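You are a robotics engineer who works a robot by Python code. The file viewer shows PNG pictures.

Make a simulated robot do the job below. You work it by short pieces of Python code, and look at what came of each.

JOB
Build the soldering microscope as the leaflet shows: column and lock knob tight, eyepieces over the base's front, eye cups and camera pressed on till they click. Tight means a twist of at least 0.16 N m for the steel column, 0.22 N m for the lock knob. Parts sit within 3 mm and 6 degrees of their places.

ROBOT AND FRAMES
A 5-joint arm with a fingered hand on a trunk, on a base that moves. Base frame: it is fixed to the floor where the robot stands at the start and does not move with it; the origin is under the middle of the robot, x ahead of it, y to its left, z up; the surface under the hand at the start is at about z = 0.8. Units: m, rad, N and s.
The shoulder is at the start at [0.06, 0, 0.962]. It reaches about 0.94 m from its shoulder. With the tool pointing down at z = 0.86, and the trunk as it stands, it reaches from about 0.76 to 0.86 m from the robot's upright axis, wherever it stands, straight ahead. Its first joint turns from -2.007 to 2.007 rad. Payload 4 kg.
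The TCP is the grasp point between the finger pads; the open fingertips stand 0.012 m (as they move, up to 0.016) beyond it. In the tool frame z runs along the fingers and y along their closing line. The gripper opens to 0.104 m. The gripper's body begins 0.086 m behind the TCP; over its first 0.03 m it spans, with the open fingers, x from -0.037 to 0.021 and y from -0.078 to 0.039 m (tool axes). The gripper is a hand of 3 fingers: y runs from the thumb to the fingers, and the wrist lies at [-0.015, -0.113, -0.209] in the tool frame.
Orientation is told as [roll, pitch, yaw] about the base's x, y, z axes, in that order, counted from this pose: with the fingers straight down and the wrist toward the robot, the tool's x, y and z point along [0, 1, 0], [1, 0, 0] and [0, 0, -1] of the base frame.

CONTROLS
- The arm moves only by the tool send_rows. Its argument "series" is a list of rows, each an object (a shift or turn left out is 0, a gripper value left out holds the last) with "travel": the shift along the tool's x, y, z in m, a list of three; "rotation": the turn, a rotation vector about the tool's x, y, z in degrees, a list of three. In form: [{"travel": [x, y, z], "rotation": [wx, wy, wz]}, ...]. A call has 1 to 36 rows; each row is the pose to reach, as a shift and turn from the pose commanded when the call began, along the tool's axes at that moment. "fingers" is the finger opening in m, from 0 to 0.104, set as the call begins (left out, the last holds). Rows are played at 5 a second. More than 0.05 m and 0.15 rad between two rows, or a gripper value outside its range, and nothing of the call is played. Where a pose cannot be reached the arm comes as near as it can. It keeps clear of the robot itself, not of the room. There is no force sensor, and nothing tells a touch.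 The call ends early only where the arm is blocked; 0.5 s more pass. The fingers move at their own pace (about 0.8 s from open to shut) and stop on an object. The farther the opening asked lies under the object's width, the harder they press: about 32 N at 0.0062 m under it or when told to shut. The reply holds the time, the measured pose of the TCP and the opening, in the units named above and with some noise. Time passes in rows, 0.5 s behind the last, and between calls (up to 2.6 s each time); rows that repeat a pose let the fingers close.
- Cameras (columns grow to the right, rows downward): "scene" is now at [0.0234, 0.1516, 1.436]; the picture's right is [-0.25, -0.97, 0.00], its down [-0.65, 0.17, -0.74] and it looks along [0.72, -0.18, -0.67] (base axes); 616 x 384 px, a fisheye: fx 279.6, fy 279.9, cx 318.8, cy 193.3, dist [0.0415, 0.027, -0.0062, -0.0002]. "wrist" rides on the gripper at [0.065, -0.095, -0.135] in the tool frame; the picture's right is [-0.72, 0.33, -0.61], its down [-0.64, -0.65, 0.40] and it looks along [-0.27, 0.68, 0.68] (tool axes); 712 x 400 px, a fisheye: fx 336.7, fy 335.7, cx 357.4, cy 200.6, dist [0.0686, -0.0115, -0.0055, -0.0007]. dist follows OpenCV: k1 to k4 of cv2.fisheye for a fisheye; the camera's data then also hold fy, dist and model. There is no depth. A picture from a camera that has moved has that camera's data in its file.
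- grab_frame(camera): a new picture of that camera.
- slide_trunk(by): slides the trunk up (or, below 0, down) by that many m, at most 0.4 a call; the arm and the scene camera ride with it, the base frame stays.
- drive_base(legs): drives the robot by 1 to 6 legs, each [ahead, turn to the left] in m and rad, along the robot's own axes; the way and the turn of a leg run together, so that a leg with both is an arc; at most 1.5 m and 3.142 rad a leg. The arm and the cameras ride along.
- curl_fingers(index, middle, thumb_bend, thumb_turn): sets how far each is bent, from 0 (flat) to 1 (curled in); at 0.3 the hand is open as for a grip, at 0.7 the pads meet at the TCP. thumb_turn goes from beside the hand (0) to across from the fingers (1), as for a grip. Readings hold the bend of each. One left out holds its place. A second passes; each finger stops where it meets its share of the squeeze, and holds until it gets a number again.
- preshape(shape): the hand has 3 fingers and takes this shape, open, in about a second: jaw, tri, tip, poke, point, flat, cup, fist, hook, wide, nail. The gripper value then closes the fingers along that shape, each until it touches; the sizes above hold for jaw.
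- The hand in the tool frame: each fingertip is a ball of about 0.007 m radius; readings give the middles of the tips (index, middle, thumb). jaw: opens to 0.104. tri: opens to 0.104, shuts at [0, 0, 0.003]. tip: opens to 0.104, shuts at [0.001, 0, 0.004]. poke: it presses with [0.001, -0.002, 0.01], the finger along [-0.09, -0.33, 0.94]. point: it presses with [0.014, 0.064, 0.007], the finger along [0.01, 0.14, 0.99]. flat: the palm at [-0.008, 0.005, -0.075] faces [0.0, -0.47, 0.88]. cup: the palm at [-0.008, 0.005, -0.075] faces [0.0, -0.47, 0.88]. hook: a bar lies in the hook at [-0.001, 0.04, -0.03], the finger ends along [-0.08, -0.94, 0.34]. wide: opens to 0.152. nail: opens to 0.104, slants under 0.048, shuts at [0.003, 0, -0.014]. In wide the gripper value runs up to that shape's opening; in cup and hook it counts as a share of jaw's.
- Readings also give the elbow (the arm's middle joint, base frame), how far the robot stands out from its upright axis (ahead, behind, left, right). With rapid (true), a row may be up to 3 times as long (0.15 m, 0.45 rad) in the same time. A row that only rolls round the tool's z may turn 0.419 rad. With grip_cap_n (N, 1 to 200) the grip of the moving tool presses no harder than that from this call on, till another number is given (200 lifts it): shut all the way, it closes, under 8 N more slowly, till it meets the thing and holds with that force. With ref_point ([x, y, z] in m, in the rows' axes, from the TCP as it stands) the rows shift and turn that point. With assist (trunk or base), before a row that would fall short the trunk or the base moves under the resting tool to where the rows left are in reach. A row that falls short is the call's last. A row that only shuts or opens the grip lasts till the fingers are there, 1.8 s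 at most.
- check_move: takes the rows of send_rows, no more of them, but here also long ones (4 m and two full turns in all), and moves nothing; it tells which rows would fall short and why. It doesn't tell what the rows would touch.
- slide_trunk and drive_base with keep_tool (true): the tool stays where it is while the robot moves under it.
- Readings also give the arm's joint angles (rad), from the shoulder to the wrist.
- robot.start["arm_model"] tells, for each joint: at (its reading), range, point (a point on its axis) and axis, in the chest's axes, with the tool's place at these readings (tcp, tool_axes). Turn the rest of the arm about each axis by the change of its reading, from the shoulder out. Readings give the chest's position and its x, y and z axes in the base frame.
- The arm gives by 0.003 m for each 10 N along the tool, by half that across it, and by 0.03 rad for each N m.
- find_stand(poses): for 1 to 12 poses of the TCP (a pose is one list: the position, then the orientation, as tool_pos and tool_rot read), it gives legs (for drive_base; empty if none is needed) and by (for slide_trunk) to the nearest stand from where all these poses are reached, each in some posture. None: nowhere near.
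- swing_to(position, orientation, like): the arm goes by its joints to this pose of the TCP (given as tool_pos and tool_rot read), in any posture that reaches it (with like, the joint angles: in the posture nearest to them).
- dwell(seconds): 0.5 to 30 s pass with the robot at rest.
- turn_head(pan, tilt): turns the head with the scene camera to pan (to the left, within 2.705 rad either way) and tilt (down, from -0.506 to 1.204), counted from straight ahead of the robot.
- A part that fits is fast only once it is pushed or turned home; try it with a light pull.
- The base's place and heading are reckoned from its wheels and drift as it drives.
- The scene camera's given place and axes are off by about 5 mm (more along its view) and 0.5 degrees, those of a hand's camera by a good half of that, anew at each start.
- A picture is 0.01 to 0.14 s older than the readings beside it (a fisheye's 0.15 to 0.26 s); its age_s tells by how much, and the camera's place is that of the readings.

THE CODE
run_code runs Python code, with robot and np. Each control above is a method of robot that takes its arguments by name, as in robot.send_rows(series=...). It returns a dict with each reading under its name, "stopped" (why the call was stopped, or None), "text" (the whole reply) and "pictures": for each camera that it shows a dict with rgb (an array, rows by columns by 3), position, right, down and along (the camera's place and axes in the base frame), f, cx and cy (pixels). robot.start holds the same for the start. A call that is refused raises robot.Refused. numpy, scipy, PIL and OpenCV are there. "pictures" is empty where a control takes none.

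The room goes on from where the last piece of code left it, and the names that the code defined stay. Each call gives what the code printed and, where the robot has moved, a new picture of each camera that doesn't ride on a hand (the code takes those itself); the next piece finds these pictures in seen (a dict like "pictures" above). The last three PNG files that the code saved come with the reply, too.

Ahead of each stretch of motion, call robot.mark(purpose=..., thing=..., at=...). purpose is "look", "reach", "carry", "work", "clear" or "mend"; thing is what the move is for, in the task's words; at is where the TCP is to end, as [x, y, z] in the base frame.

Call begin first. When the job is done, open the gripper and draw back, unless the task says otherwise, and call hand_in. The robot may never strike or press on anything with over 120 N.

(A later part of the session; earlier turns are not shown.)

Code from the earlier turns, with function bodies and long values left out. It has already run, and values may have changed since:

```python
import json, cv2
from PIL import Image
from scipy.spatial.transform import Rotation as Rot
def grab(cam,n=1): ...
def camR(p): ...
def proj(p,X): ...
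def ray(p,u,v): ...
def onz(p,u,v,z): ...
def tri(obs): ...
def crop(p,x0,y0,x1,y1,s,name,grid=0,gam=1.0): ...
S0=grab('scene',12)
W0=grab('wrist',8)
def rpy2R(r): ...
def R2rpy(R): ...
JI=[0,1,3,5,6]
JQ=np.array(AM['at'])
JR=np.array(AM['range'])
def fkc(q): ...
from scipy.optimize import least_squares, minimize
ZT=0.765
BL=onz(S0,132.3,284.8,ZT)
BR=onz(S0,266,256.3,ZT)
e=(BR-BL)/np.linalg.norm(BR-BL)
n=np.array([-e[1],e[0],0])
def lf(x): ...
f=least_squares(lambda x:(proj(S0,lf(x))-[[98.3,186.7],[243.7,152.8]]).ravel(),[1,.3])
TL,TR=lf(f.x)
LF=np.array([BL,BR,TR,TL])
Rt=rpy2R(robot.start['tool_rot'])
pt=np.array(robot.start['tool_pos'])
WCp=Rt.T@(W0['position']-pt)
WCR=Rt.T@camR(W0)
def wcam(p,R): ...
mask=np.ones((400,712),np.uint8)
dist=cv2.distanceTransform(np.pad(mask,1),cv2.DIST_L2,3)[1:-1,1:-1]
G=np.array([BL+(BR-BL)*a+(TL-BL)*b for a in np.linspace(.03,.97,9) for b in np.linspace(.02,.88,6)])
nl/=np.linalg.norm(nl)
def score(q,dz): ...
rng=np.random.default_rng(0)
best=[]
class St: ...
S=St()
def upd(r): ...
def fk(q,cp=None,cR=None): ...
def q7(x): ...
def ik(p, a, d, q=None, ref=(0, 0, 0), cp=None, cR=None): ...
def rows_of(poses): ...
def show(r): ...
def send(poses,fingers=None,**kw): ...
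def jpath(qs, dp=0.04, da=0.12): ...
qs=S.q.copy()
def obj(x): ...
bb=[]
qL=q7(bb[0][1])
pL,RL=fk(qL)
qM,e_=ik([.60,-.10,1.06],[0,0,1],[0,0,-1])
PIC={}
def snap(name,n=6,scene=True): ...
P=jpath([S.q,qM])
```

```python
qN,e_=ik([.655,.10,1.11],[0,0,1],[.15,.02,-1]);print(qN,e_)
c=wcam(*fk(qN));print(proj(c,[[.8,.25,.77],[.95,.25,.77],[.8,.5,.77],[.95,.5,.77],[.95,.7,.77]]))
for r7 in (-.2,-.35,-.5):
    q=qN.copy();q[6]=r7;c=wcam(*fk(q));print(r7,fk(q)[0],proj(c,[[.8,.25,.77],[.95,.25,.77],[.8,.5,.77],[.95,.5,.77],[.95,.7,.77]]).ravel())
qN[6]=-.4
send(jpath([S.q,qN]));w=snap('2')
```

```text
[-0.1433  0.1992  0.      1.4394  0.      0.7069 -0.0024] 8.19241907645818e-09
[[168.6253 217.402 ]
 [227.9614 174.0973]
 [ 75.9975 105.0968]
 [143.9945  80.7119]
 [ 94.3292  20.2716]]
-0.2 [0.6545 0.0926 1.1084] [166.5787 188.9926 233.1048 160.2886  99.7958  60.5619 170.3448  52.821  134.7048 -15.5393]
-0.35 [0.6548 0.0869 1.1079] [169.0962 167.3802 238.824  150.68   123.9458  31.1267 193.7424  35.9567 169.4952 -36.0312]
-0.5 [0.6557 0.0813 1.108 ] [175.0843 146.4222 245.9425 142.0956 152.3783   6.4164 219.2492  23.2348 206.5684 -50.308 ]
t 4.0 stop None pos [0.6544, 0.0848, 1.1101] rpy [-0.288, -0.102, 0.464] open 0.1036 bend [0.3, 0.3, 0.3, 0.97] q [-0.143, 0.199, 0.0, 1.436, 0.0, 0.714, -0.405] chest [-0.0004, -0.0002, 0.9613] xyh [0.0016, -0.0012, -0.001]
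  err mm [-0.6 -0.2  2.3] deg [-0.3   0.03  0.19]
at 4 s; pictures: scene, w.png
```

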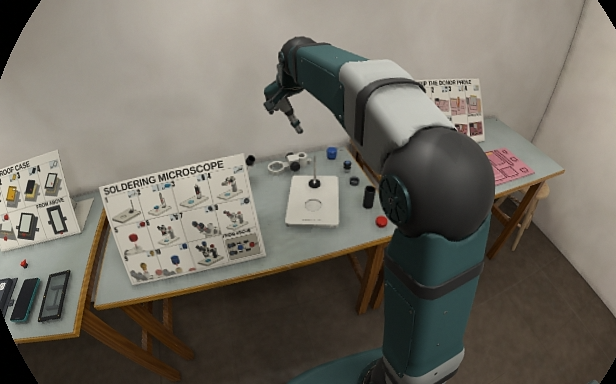

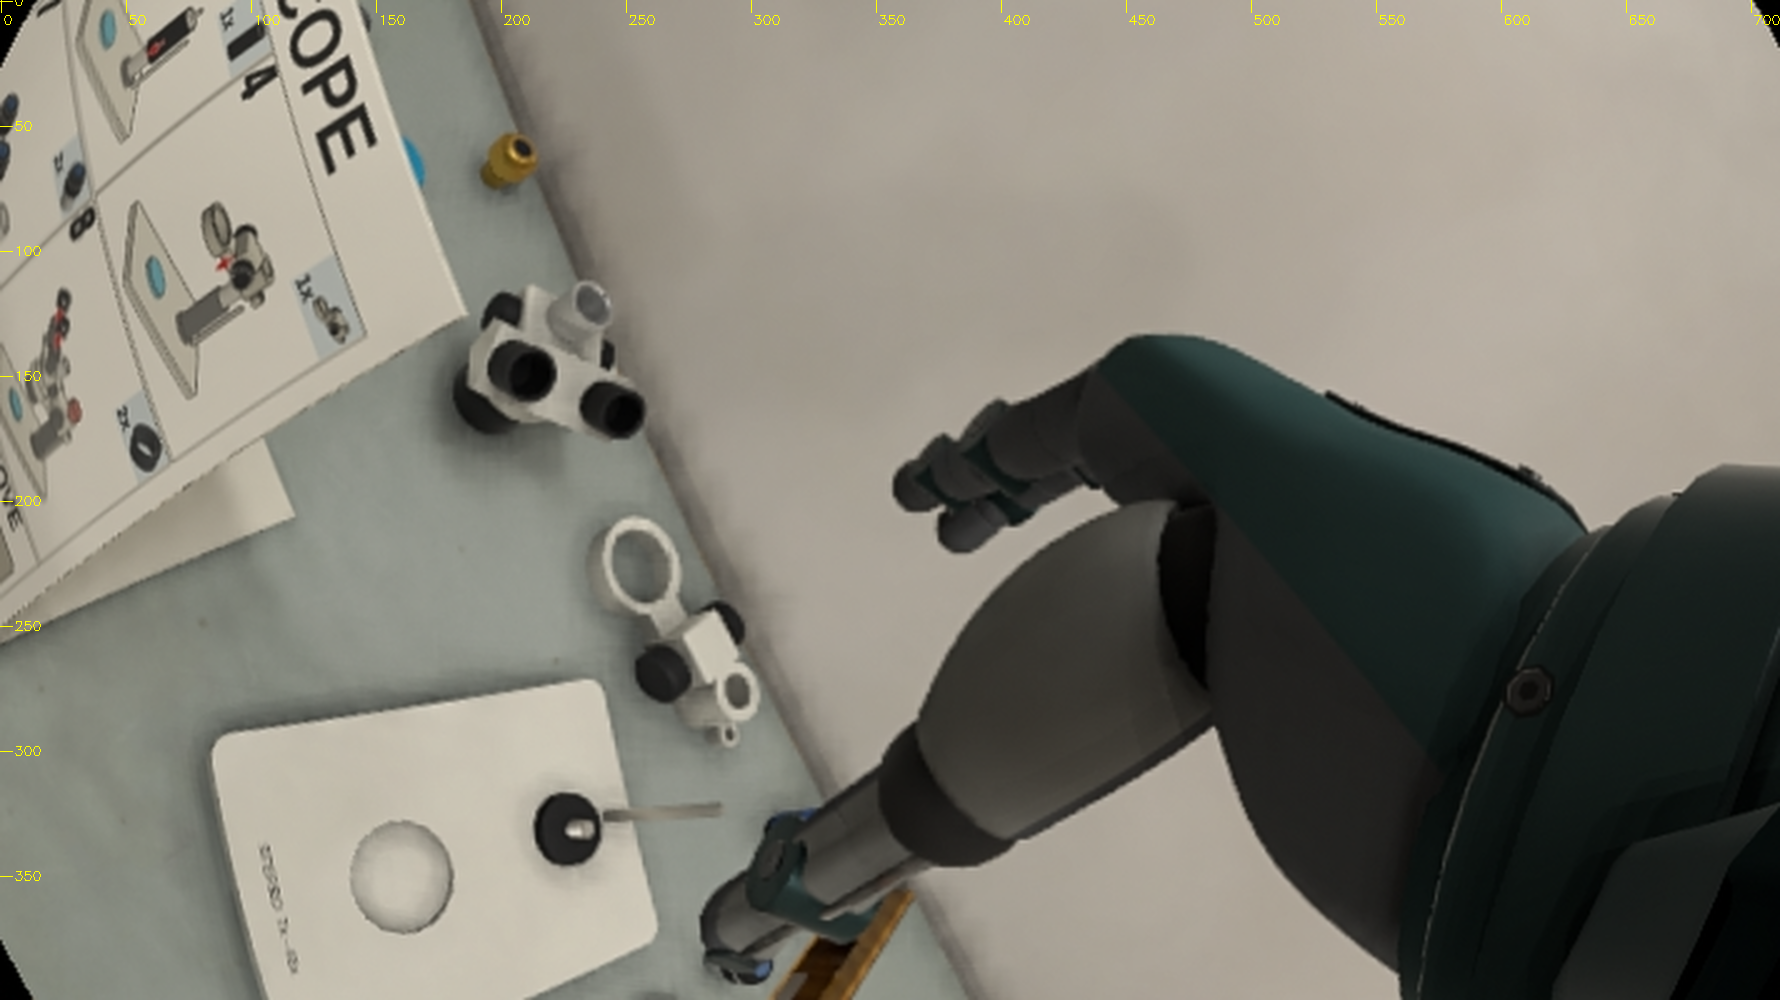

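```python
send(jpath([S.q,qL]));w=snap('3',12)
def rectify(p,a0,a1,b0,b1,ppm,name):
    Wd=np.linalg.norm(BR-BL);Ht=np.linalg.norm(TL-BL)
    nx=int((a1-a0)*Wd*ppm);ny=int((b1-b0)*Ht*ppm)
    A,B=np.meshgrid(np.linspace(a0,a1,nx),np.linspace(b1,b0,ny))
    X=BL+A.reshape(-1,1)*(BR-BL)+B.reshape(-1,1)*(TL-BL)
    uv=proj(p,X).astype(np.float32).reshape(ny,nx,2)
    im=cv2.remap(p['rgb'],uv[...,0],uv[...,1],cv2.INTER_LANCZOS4);Image.fromarray(im).save(name)
rectify(w,-.05,1.05,-.05,1.05,4000,'a.png')
```

```text
t 5.9 stop None pos [0.5205, 0.2528, 1.1258] rpy [-0.5, -0.152, 1.019] open 0.1036 bend [0.3, 0.3, 0.3, 0.97] q [-0.518, -0.099, 0.0, 1.791, 0.0, 0.525, -0.635] chest [-0.0003, -0.0003, 0.9613] xyh [0.0016, -0.0012, -0.001]
  err mm [-0.3  1.1 -1.6] deg [ 0.03 -0.05  0.13]
at 6 s; pictures: scene, w.png, a.png
```

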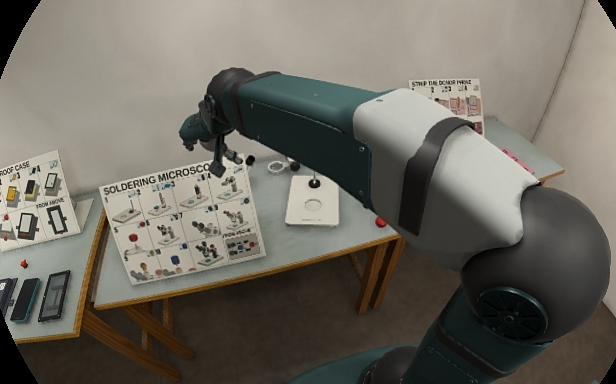

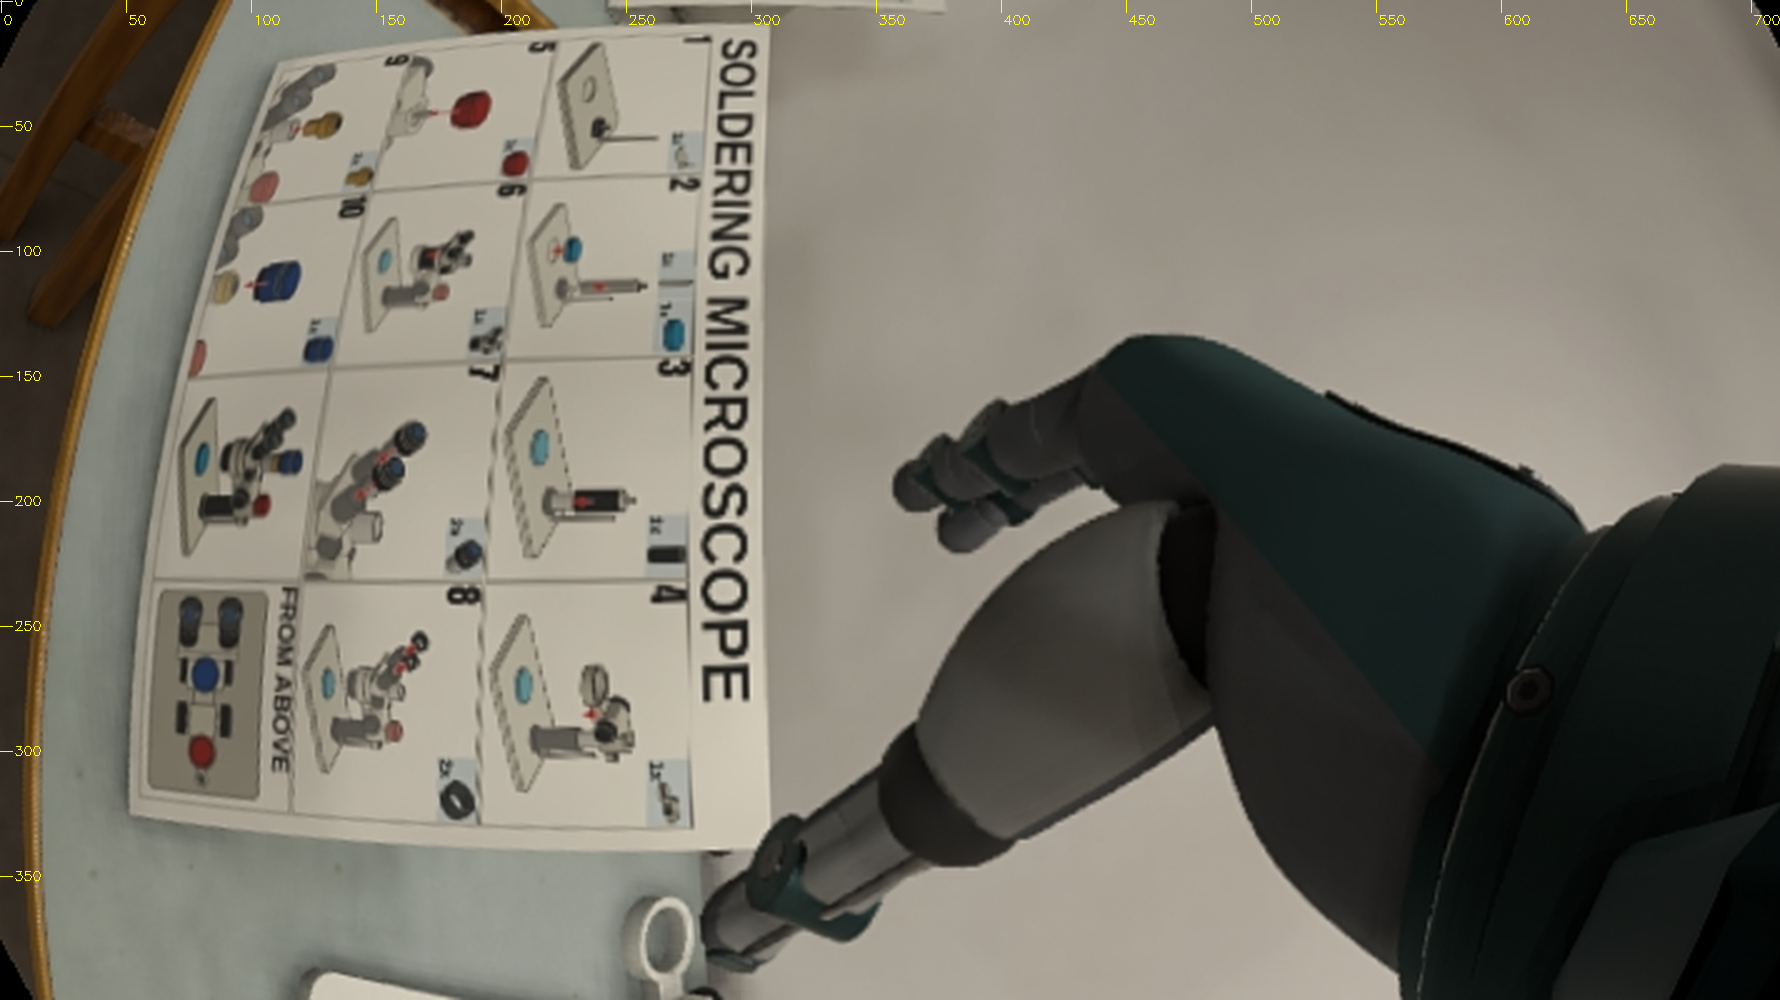

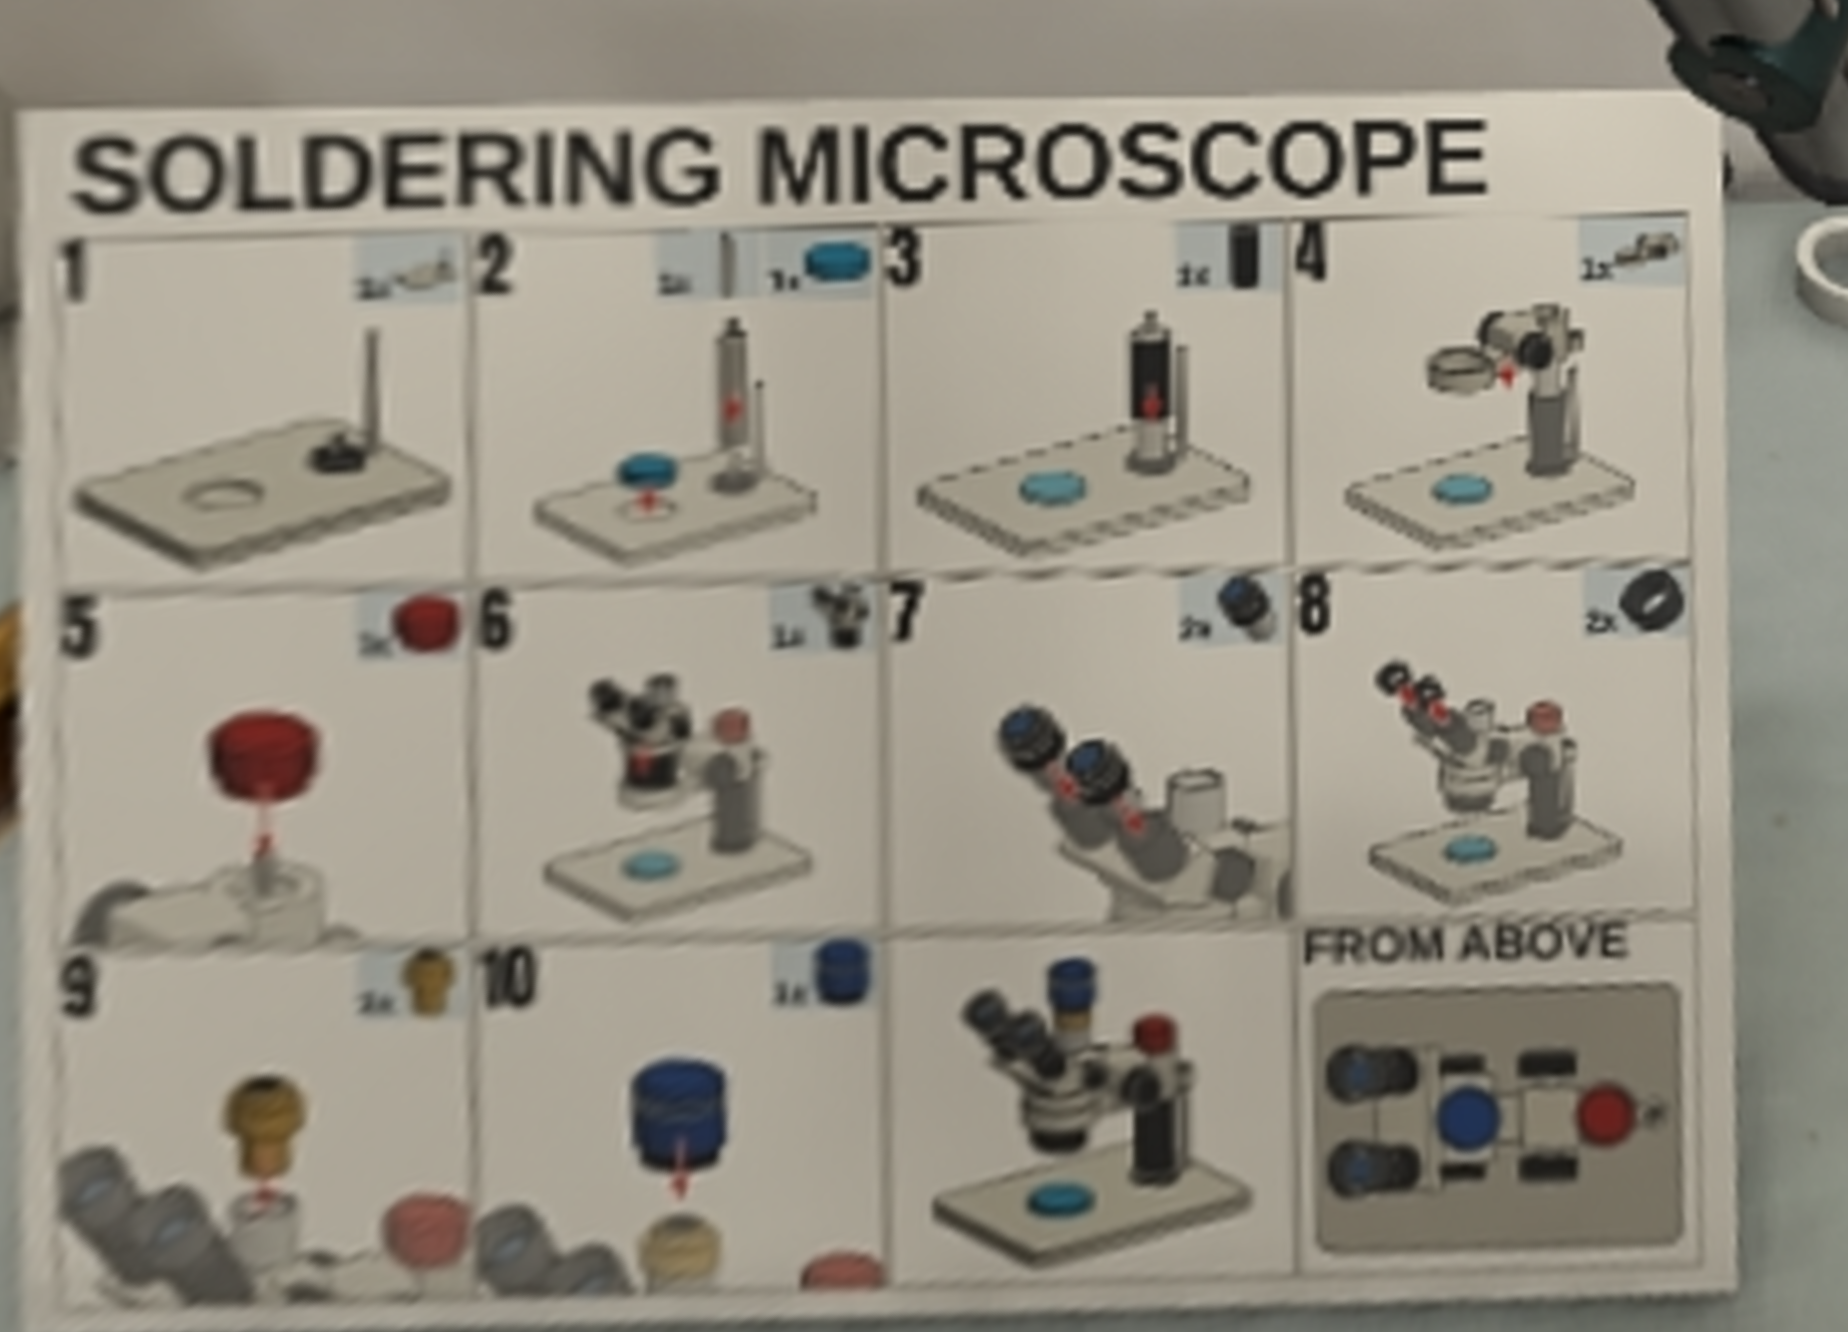

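```python
for k in ['w0','w1','w2','w3']:
    w=PIC[k];print(k,w['tR'].T@(w['position']-w['tp']),Rot.from_matrix((w['tR'].T@camR(w))@WCR.T).as_rotvec(degrees=True))
for i in range(3):
    r=robot.grab_frame(camera='wrist');p=r['pictures']['wrist'];print(p['position'],p['along'],p['age_s'],list(r.keys()))
a=robot.grab_frame(camera='wrist')['pictures']['wrist']['rgb'].astype(float);b=robot.grab_frame(camera='wrist')['pictures']['wrist']['rgb'].astype(float);print((a-b).std())
for k in ['s0','s1','s2','s3']:print(PIC[k]['position'],PIC[k]['along'])
crop(PIC['w1'],30,0,340,210,6,'a.png',10)
crop(PIC['w1'],30,150,340,400,6,'b.png',10)
crop(PIC['w2'],150,30,340,360,5,'c.png',10);
```

```text
w0 [ 0.0653 -0.0952 -0.1352] [-0. -0. -0.]
w1 [ 0.0643 -0.096  -0.1344] [ 0.107  -0.0228 -0.0388]
w2 [ 0.0653 -0.0942 -0.1354] [ 0.1602  0.058  -0.1268]
w3 [ 0.0648 -0.0944 -0.136 ] [ 0.0989 -0.0625 -0.1444]
[0.3606 0.226  1.1988] [ 0.8694  0.3414 -0.3571] 0.261 ['stopped', 'text', 'taken', 'pictures']
[0.3606 0.226  1.1988] [ 0.8694  0.3414 -0.3571] 0.261 ['stopped', 'text', 'taken', 'pictures']
[0.3606 0.226  1.1988] [ 0.8694  0.3414 -0.3571] 0.261 ['stopped', 'text', 'taken', 'pictures']
6.284955909736078
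[0.0234 0.1516 1.436 ] [ 0.7172 -0.1829 -0.6724]
[0.0233 0.1518 1.436 ] [ 0.7173 -0.183  -0.6723]
[0.0234 0.1519 1.436 ] [ 0.7173 -0.183  -0.6723]
[0.0235 0.1518 1.436 ] [ 0.7172 -0.183  -0.6724]
at 6 s; pictures: a.png, b.png, c.png
```

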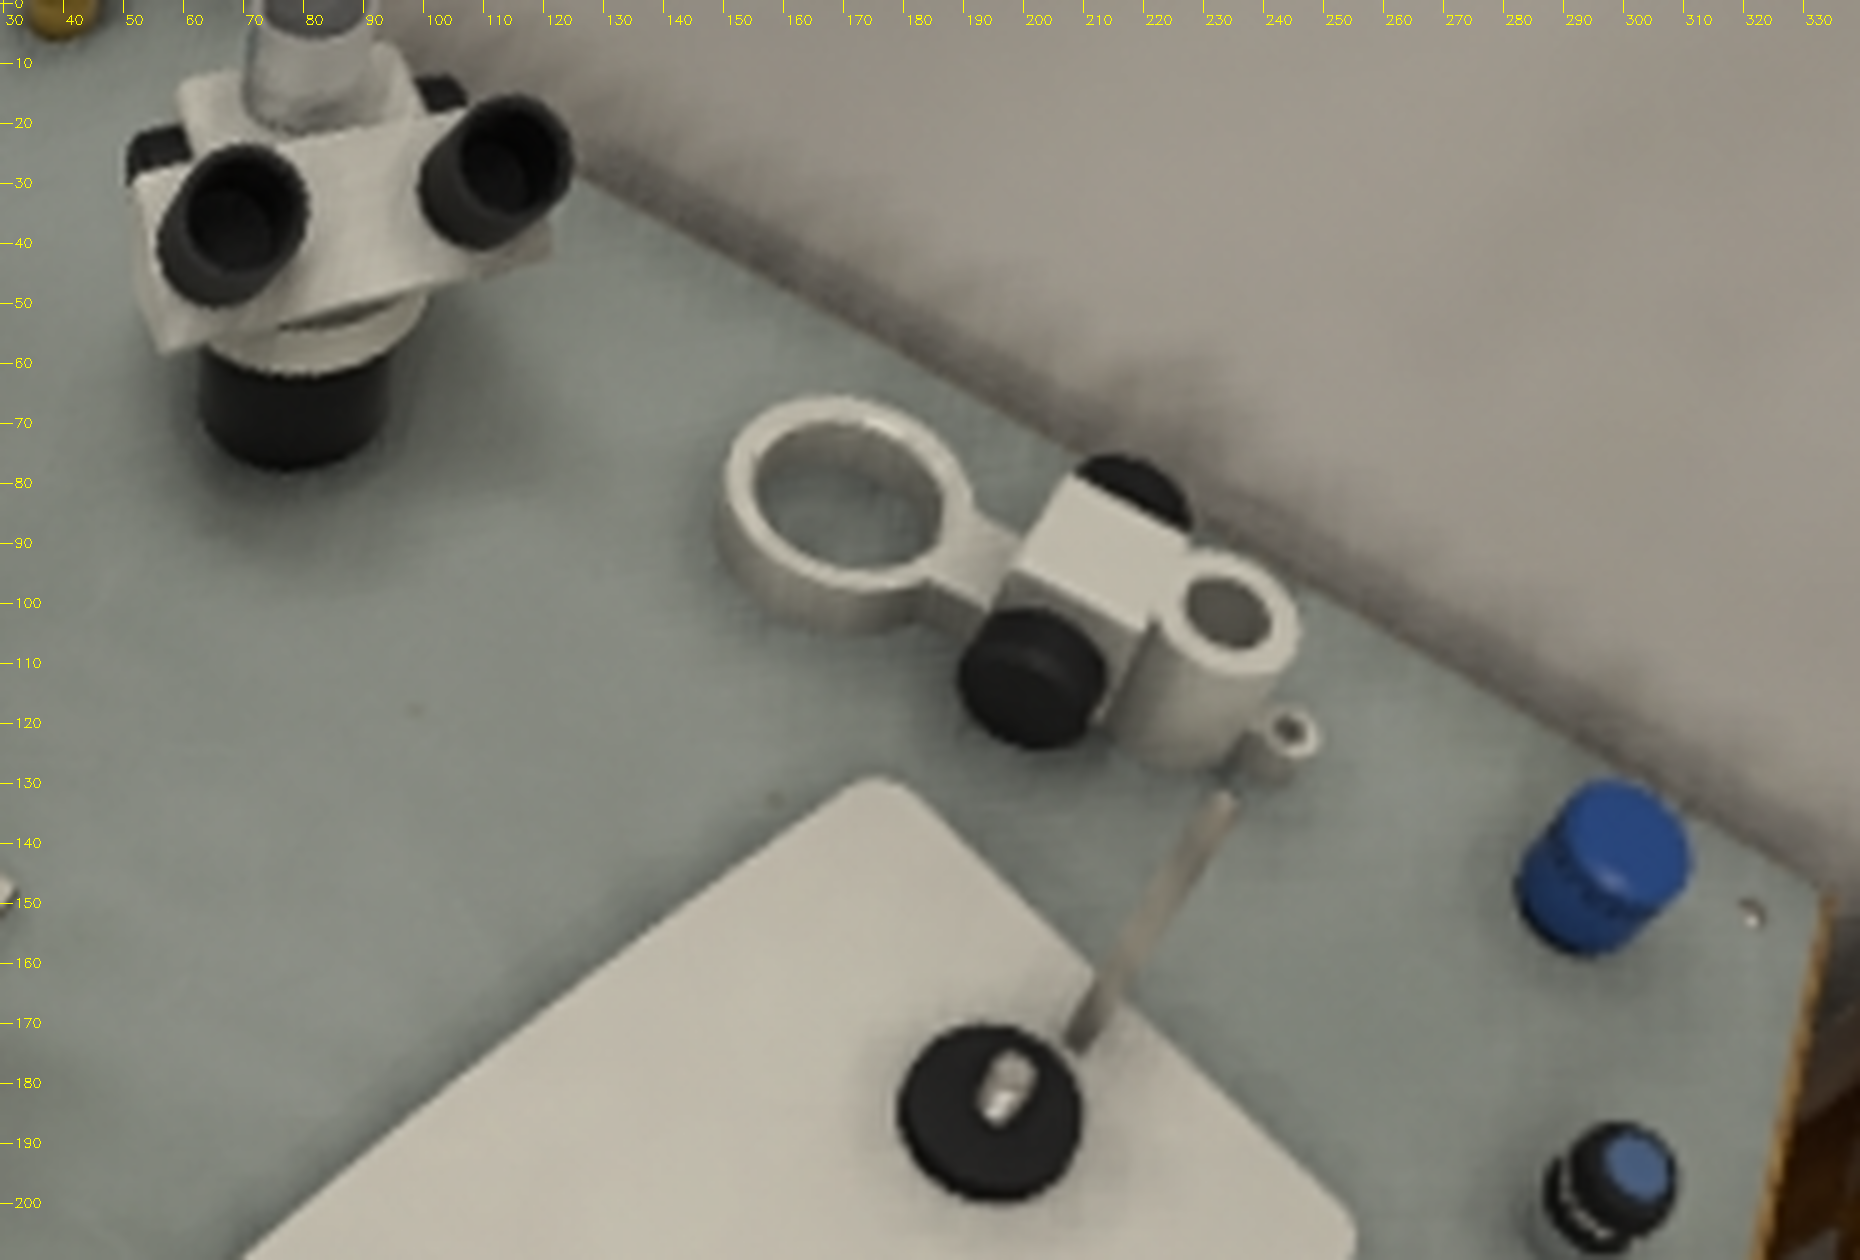

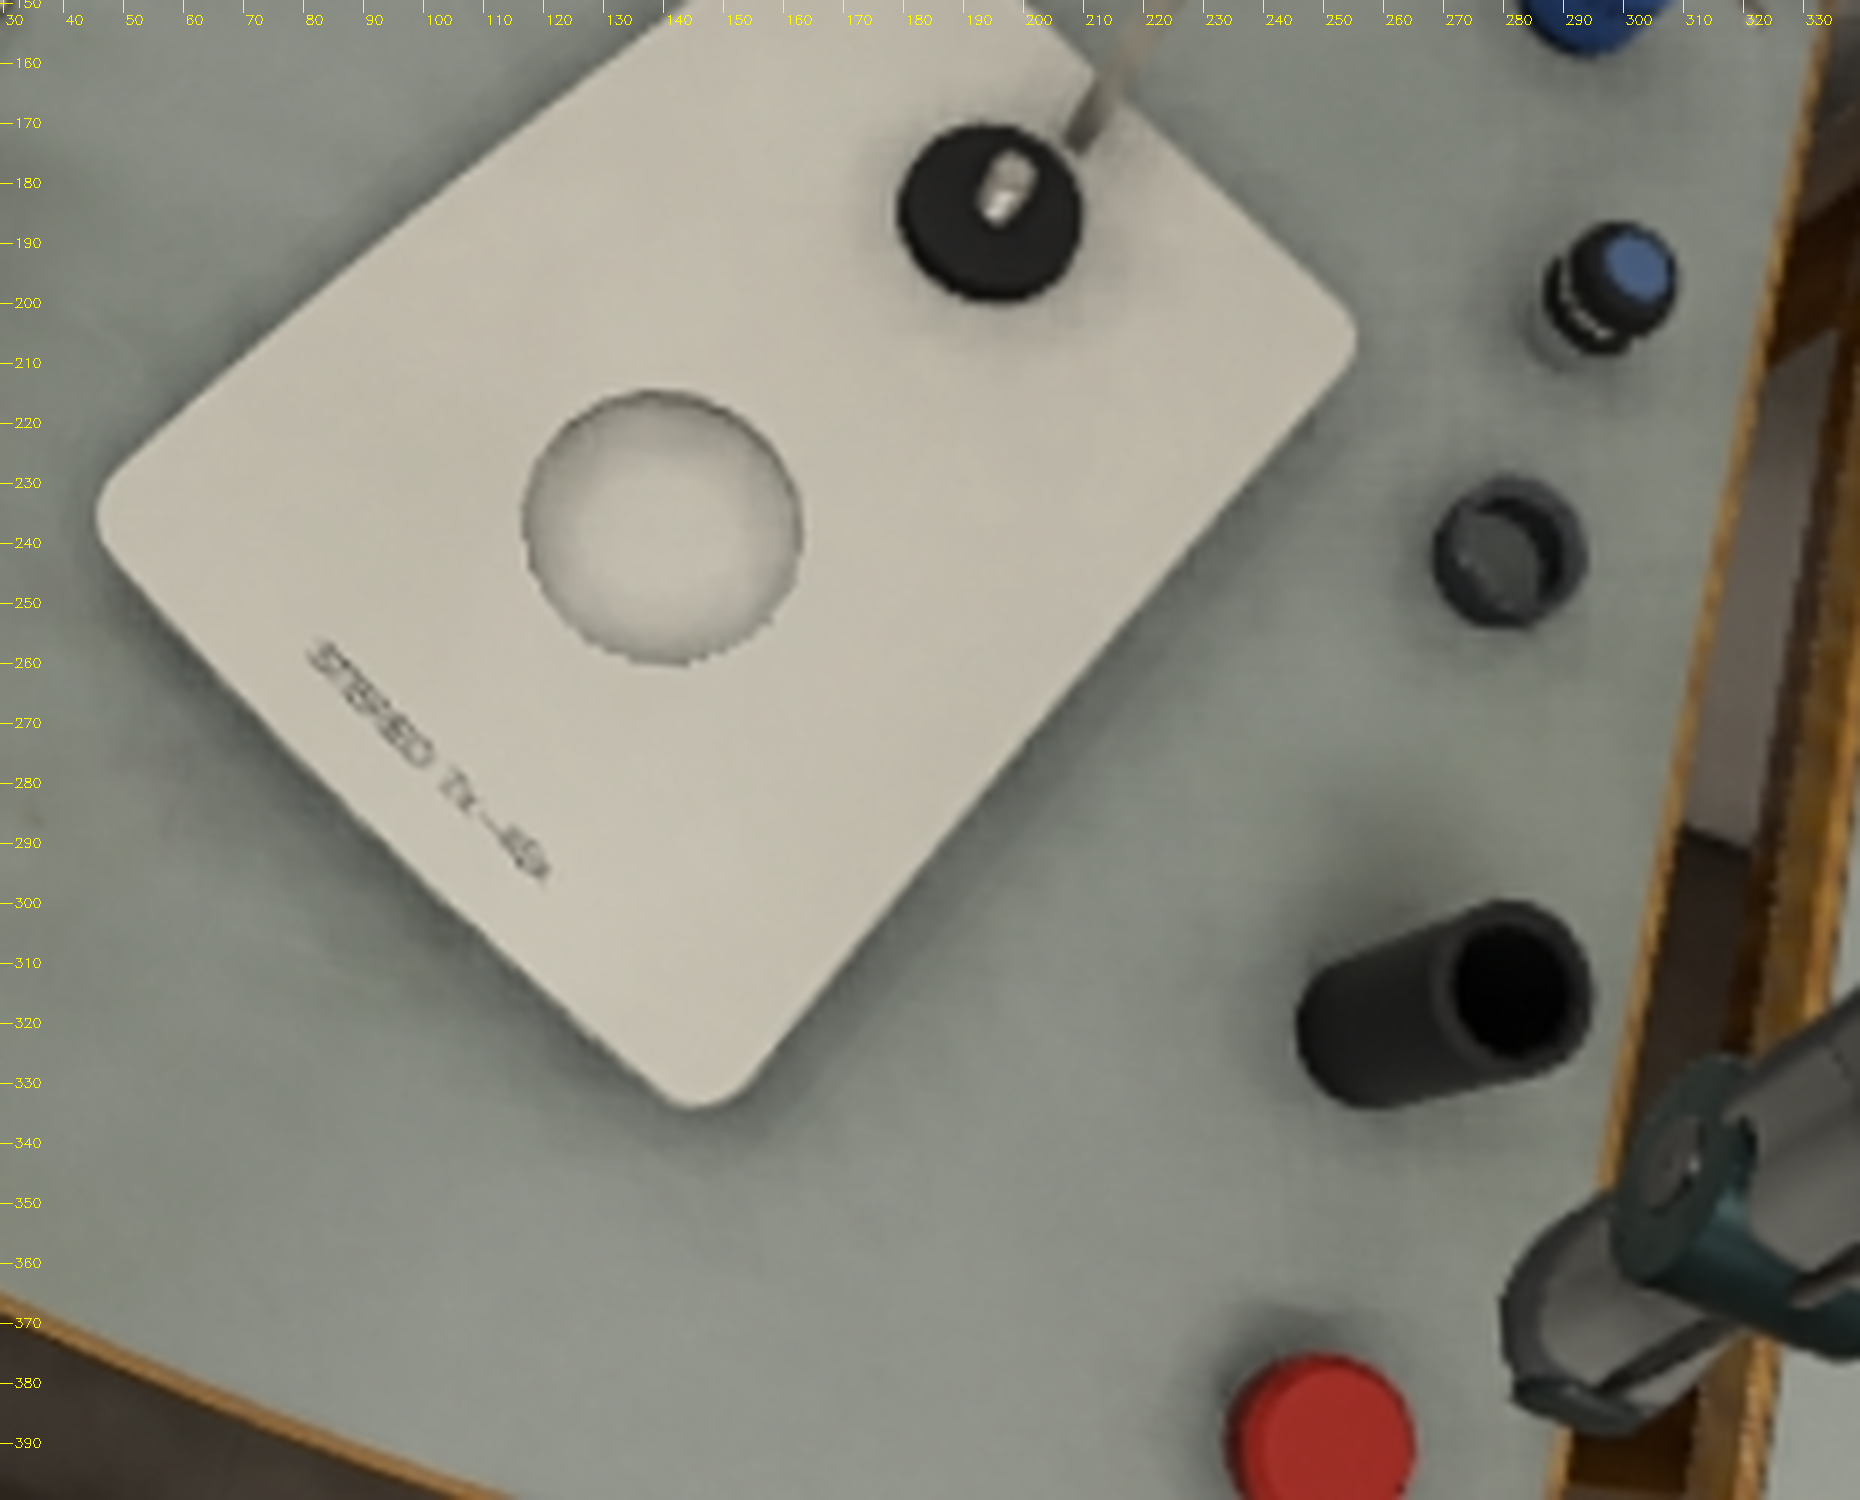

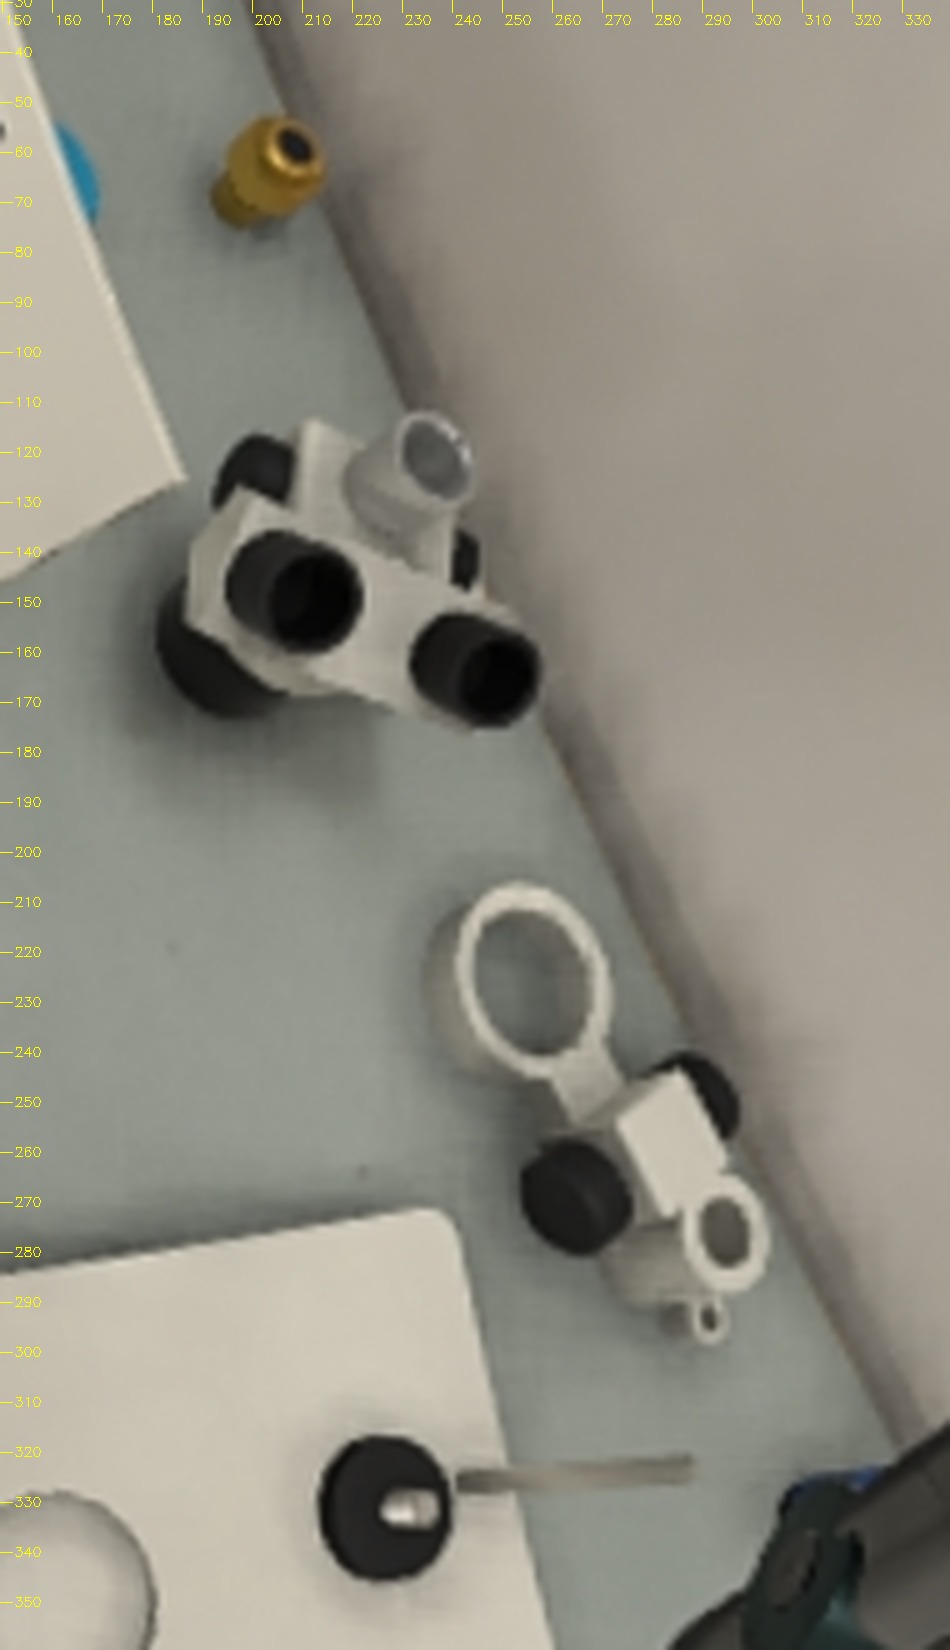

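```python
CAL={'w':np.zeros(6),'s':np.zeros(6)}
def cam(k,cal=None):
    p=PIC[k];c=(cal or CAL)[k[0]];M=camR(p);q=dict(p)
    M2=M@Rot.from_rotvec(c[3:]).as_matrix()
    q.update(position=p['position']+M@c[:3],right=M2[:,0],down=M2[:,1],along=M2[:,2]);return q
OBS=dict(
 collar=dict(w1=(233.7,101.5),w2=(294.6,276.2),s0=(301.2,154.7)),
 lug=dict(w1=(244.2,121.2),w2=(291.2,293.3)),
 ring=dict(w1=(170.5,81.6),w2=(256,225.6),s0=(275.7,166),w3=(266,375)),
 rodtop=dict(w1=(234,133),w2=(287.3,323),s0=(314.4,156)),
 studtop=dict(w1=(198,178.3),w2=(234,331.3)),
 recess=dict(w1=(139.8,237.4),w2=(160.3,350.5),s0=(312.5,204.6)),
 spotA=dict(w1=(158.6,132.8),w2=(222,264)),spotB=dict(w1=(98.5,117.7),w2=(183.8,219)),
 screw=dict(w0=(132.3,40.7),w1=(321.3,151.7),s0=(340.8,149.8)),
 ep1=dict(w0=(89.3,87.3),w1=(302.2,193.8),s0=(347,162)),
 tube=dict(w0=(51.6,235.3),w1=(281.2,314.5),s0=(369.6,188.6)),
 knob=dict(w0=(62,347.4),w1=(251,391),s0=(381,220.5)),
 camtop=dict(w0=(91.8,30.5),w1=(300.6,140),s0=(331.4,150)),
 TR=dict(w2=(186.6,125.5),w3=(307.5,340),s0=(243.7,152.8)),BR=dict(w3=(51,325),s0=(266,256.3)),TL=dict(w3=(307.5,10),s0=(98.3,186.7)),BL=dict(w3=(110.5,24),s0=(132.3,284.8)),
 tubeL=dict(w1=(70.5,34),w2=(213.5,149.5)),tubeR=dict(w1=(115.5,25.5),w2=(249.5,164.5),s0=(250.5,158.5)))
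names=list(OBS);X0=np.array([tri([(PIC[k],*uv) for k,uv in OBS[n].items()])[0] for n in names])
def res(x):
    cal={'w':x[:6],'s':x[6:12]};X=x[12:].reshape(-1,3);cs={k:cam(k,cal) for k in ['w0','w1','w2','w3','s0']};r=[]
    for n,Xi in zip(names,X):
        for k,uv in OBS[n].items(): r+=list((proj(cs[k],Xi)[0]-uv)/.4)
    return np.r_[r,x[:3]/.003,x[3:6]/.005,x[6:9]/.005,x[9:12]/.009]
f=least_squares(res,np.r_[np.zeros(12),X0.ravel()],loss='soft_l1',x_scale=.001)
CAL={'w':f.x[:6].copy(),'s':f.x[6:12].copy()};print(CAL,np.sqrt(np.diag(np.linalg.inv(f.jac.T@f.jac)))[:12])
PT={}
for n in names:
    X,e_=tri([(cam(k),*uv) for k,uv in OBS[n].items()]);PT[n]=X;print(n,X,np.array(e_).ravel())
w=PIC['w3'];tips=w['tp']+np.array(S.r['fingertips'])@w['tR'].T;print(proj(w,tips),proj(cam('w3'),tips))
```

```text
{'w': array([ 0.004 , -0.0152,  0.0029,  0.0074,  0.0121,  0.0088]), 's': array([-0.0051,  0.009 , -0.0372, -0.0007, -0.0121, -0.0004])} [0.0036 0.0027 0.0031 0.0031 0.0036 0.0031 0.0049 0.0052 0.0054 0.0039 0.0045 0.0035]
collar [0.9721 0.0082 0.7782] [ 0.3 -0.1 -0.3  0.3 -0.2 -0. ]
lug [ 0.977  -0.0259  0.7462] [ 0.2 -0.3 -0.3  0.1]
ring [0.9628 0.1234 0.746 ] [ 0.3 -0.1 -0.  -0.4 -0.3  0.1 -0.1  0.8]
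rodtop [ 0.8411 -0.0205  0.8547] [ 0.3  0.9 -0.  -0.1 -0.2 -0.2]
studtop [ 0.8022 -0.0088  0.7776] [ 0.1 -0.2 -0.2  0.1]
recess [0.6949 0.0214 0.7485] [ 0.5  0.1 -0.8 -0.4  0.1 -0.2]
spotA [0.8677 0.0854 0.7309] [ 0.  -0.1 -0.1  0. ]
spotB [0.832  0.1789 0.7306] [-0.2  0.3  0.4 -0.1]
screw [ 1.0499 -0.1977  0.7191] [-0.1 -0.  -0.2 -0.6  0.3  0.1]
ep1 [ 0.8802 -0.169   0.7715] [-0.1 -0.5 -0.1 -0.2  0.2  0.2]
tube [ 0.663  -0.1791  0.8072] [-0.6  0.   0.6 -0.3  0.   0.2]
knob [ 0.5631 -0.1911  0.7439] [-0.3 -0.6 -0.   0.3  0.1  0.1]
camtop [ 0.9991 -0.1344  0.7616] [-0.   0.3 -0.  -0.1 -0.  -0.1]
TR [0.6786 0.2216 1.0173] [ 0.   0.4  0.7  0.1 -0.1  0.3]
BR [0.5275 0.2123 0.722 ] [-0.2 -0.6  0.2 -0.1]
TL [0.642  0.6726 1.021 ] [ 0.1 -0.  -0.   0.1]
BL [0.4824 0.6604 0.741 ] [-0.1  0.1 -0.1 -0. ]
tubeL [0.8402 0.2496 0.8514] [-0.1  0.2  0.2 -0.1]
tubeR [0.9043 0.2185 0.8449] [ 0.   0.5 -0.1 -0.  -0.1 -0.2]
[[367.7086 192.2393]
 [385.3367 207.7629]
 [295.9986 370.1087]] [[357.4946 218.7224]
 [375.6682 233.479 ]
 [285.6769 405.4596]]
at 6 s; pictures: none, as the robot has not moved
```

```python
wn=grab('wrist',12);w=PIC['w3']
print(w['age_s'],wn['age_s'],w['position'],wn['position'],w['along'],wn['along'])
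print(np.abs(wn['rgb'].astype(float)-w['rgb']).mean())
g=lambda p:cv2.cvtColor(p['rgb'],cv2.COLOR_RGB2GRAY).astype(np.float32)
for (x0,y0) in [(80,60),(200,60),(80,220),(200,220)]:
    print(cv2.phaseCorrelate(g(w)[y0:y0+100,x0:x0+100].copy(),g(wn)[y0:y0+100,x0:x0+100].copy(),cv2.createHanningWindow((100,100),cv2.CV_32F)))
print([ (k,PIC[k]['age_s']) for k in PIC])
print({k:v for k,v in seen['scene'].items() if k!='rgb'})
```

```text
0.261 0.261 [0.3606 0.226  1.1988] [0.3606 0.226  1.1988] [ 0.8694  0.3414 -0.3571] [ 0.8694  0.3414 -0.3571]
0.8177633426966292
((0.005123235667490178, 0.0037916833917961412), 0.991373178768158)
((0.0027801623265375497, 0.011721584737642843), 0.997361051940918)
((0.01014524865323807, 0.010046772718773411), 0.9973445402145386)
((-0.008272063082081615, -0.010438368145315735), 1.0021676535606385)
[('w0', 0.239), ('s0', 0.212), ('w1', 0.254), ('s1', 0.227), ('w2', 0.246), ('s2', 0.218), ('w3', 0.261), ('s3', 0.2)]
{'position': array([0.0235, 0.1518, 1.436 ]), 'right': array([-0.2471, -0.969 ,  0.0002]), 'down': array([-0.6516,  0.166 , -0.7402]), 'along': array([ 0.7172, -0.183 , -0.6724]), 'f': 279.6, 'cx': 318.8, 'cy': 193.3, 'fy': 279.9, 'dist': array([ 0.0415,  0.027 , -0.0062, -0.0002]), 'model': 'fisheye', 'age_s': 0.2}
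at 6 s; pictures: none, as the robot has not moved
```

```python
r=robot.dwell(seconds=0.5);upd(r);show(r)
wn=snap('3b',12)
print(w['position'],wn['position'],w['along'],wn['along'])
for (x0,y0) in [(80,60),(200,60),(80,220),(200,220)]:
    print(cv2.phaseCorrelate(g(w)[y0:y0+100,x0:x0+100].copy(),g(wn)[y0:y0+100,x0:x0+100].copy(),cv2.createHanningWindow((100,100),cv2.CV_32F)))
rectify(wn,-.02,1.02,-.04,.9,4200,'w.png')
```

```text
t 6.4 stop None pos [0.52, 0.2526, 1.1281] rpy [-0.499, -0.154, 1.018] open 0.1036 bend [0.3, 0.3, 0.3, 0.97] q [-0.52, -0.098, 0.0, 1.789, 0.0, 0.527, -0.632] chest [-0.0004, -0.0003, 0.9613] xyh [0.0016, -0.0012, -0.001]
[0.3606 0.226  1.1988] [0.3604 0.2259 1.199 ] [ 0.8694  0.3414 -0.3571] [ 0.8692  0.3404 -0.3584]
((2.8036936838733766, 5.29062501131672), 0.897804782485962)
((2.4085585420460305, 7.342038789469996), 0.8573644136428833)
((2.00377865915965, 5.712495656560769), 0.9235636659622193)
((1.882306230758985, 6.745898985830593), 0.8852560319900513)
at 6 s; pictures: scene, w.png
```

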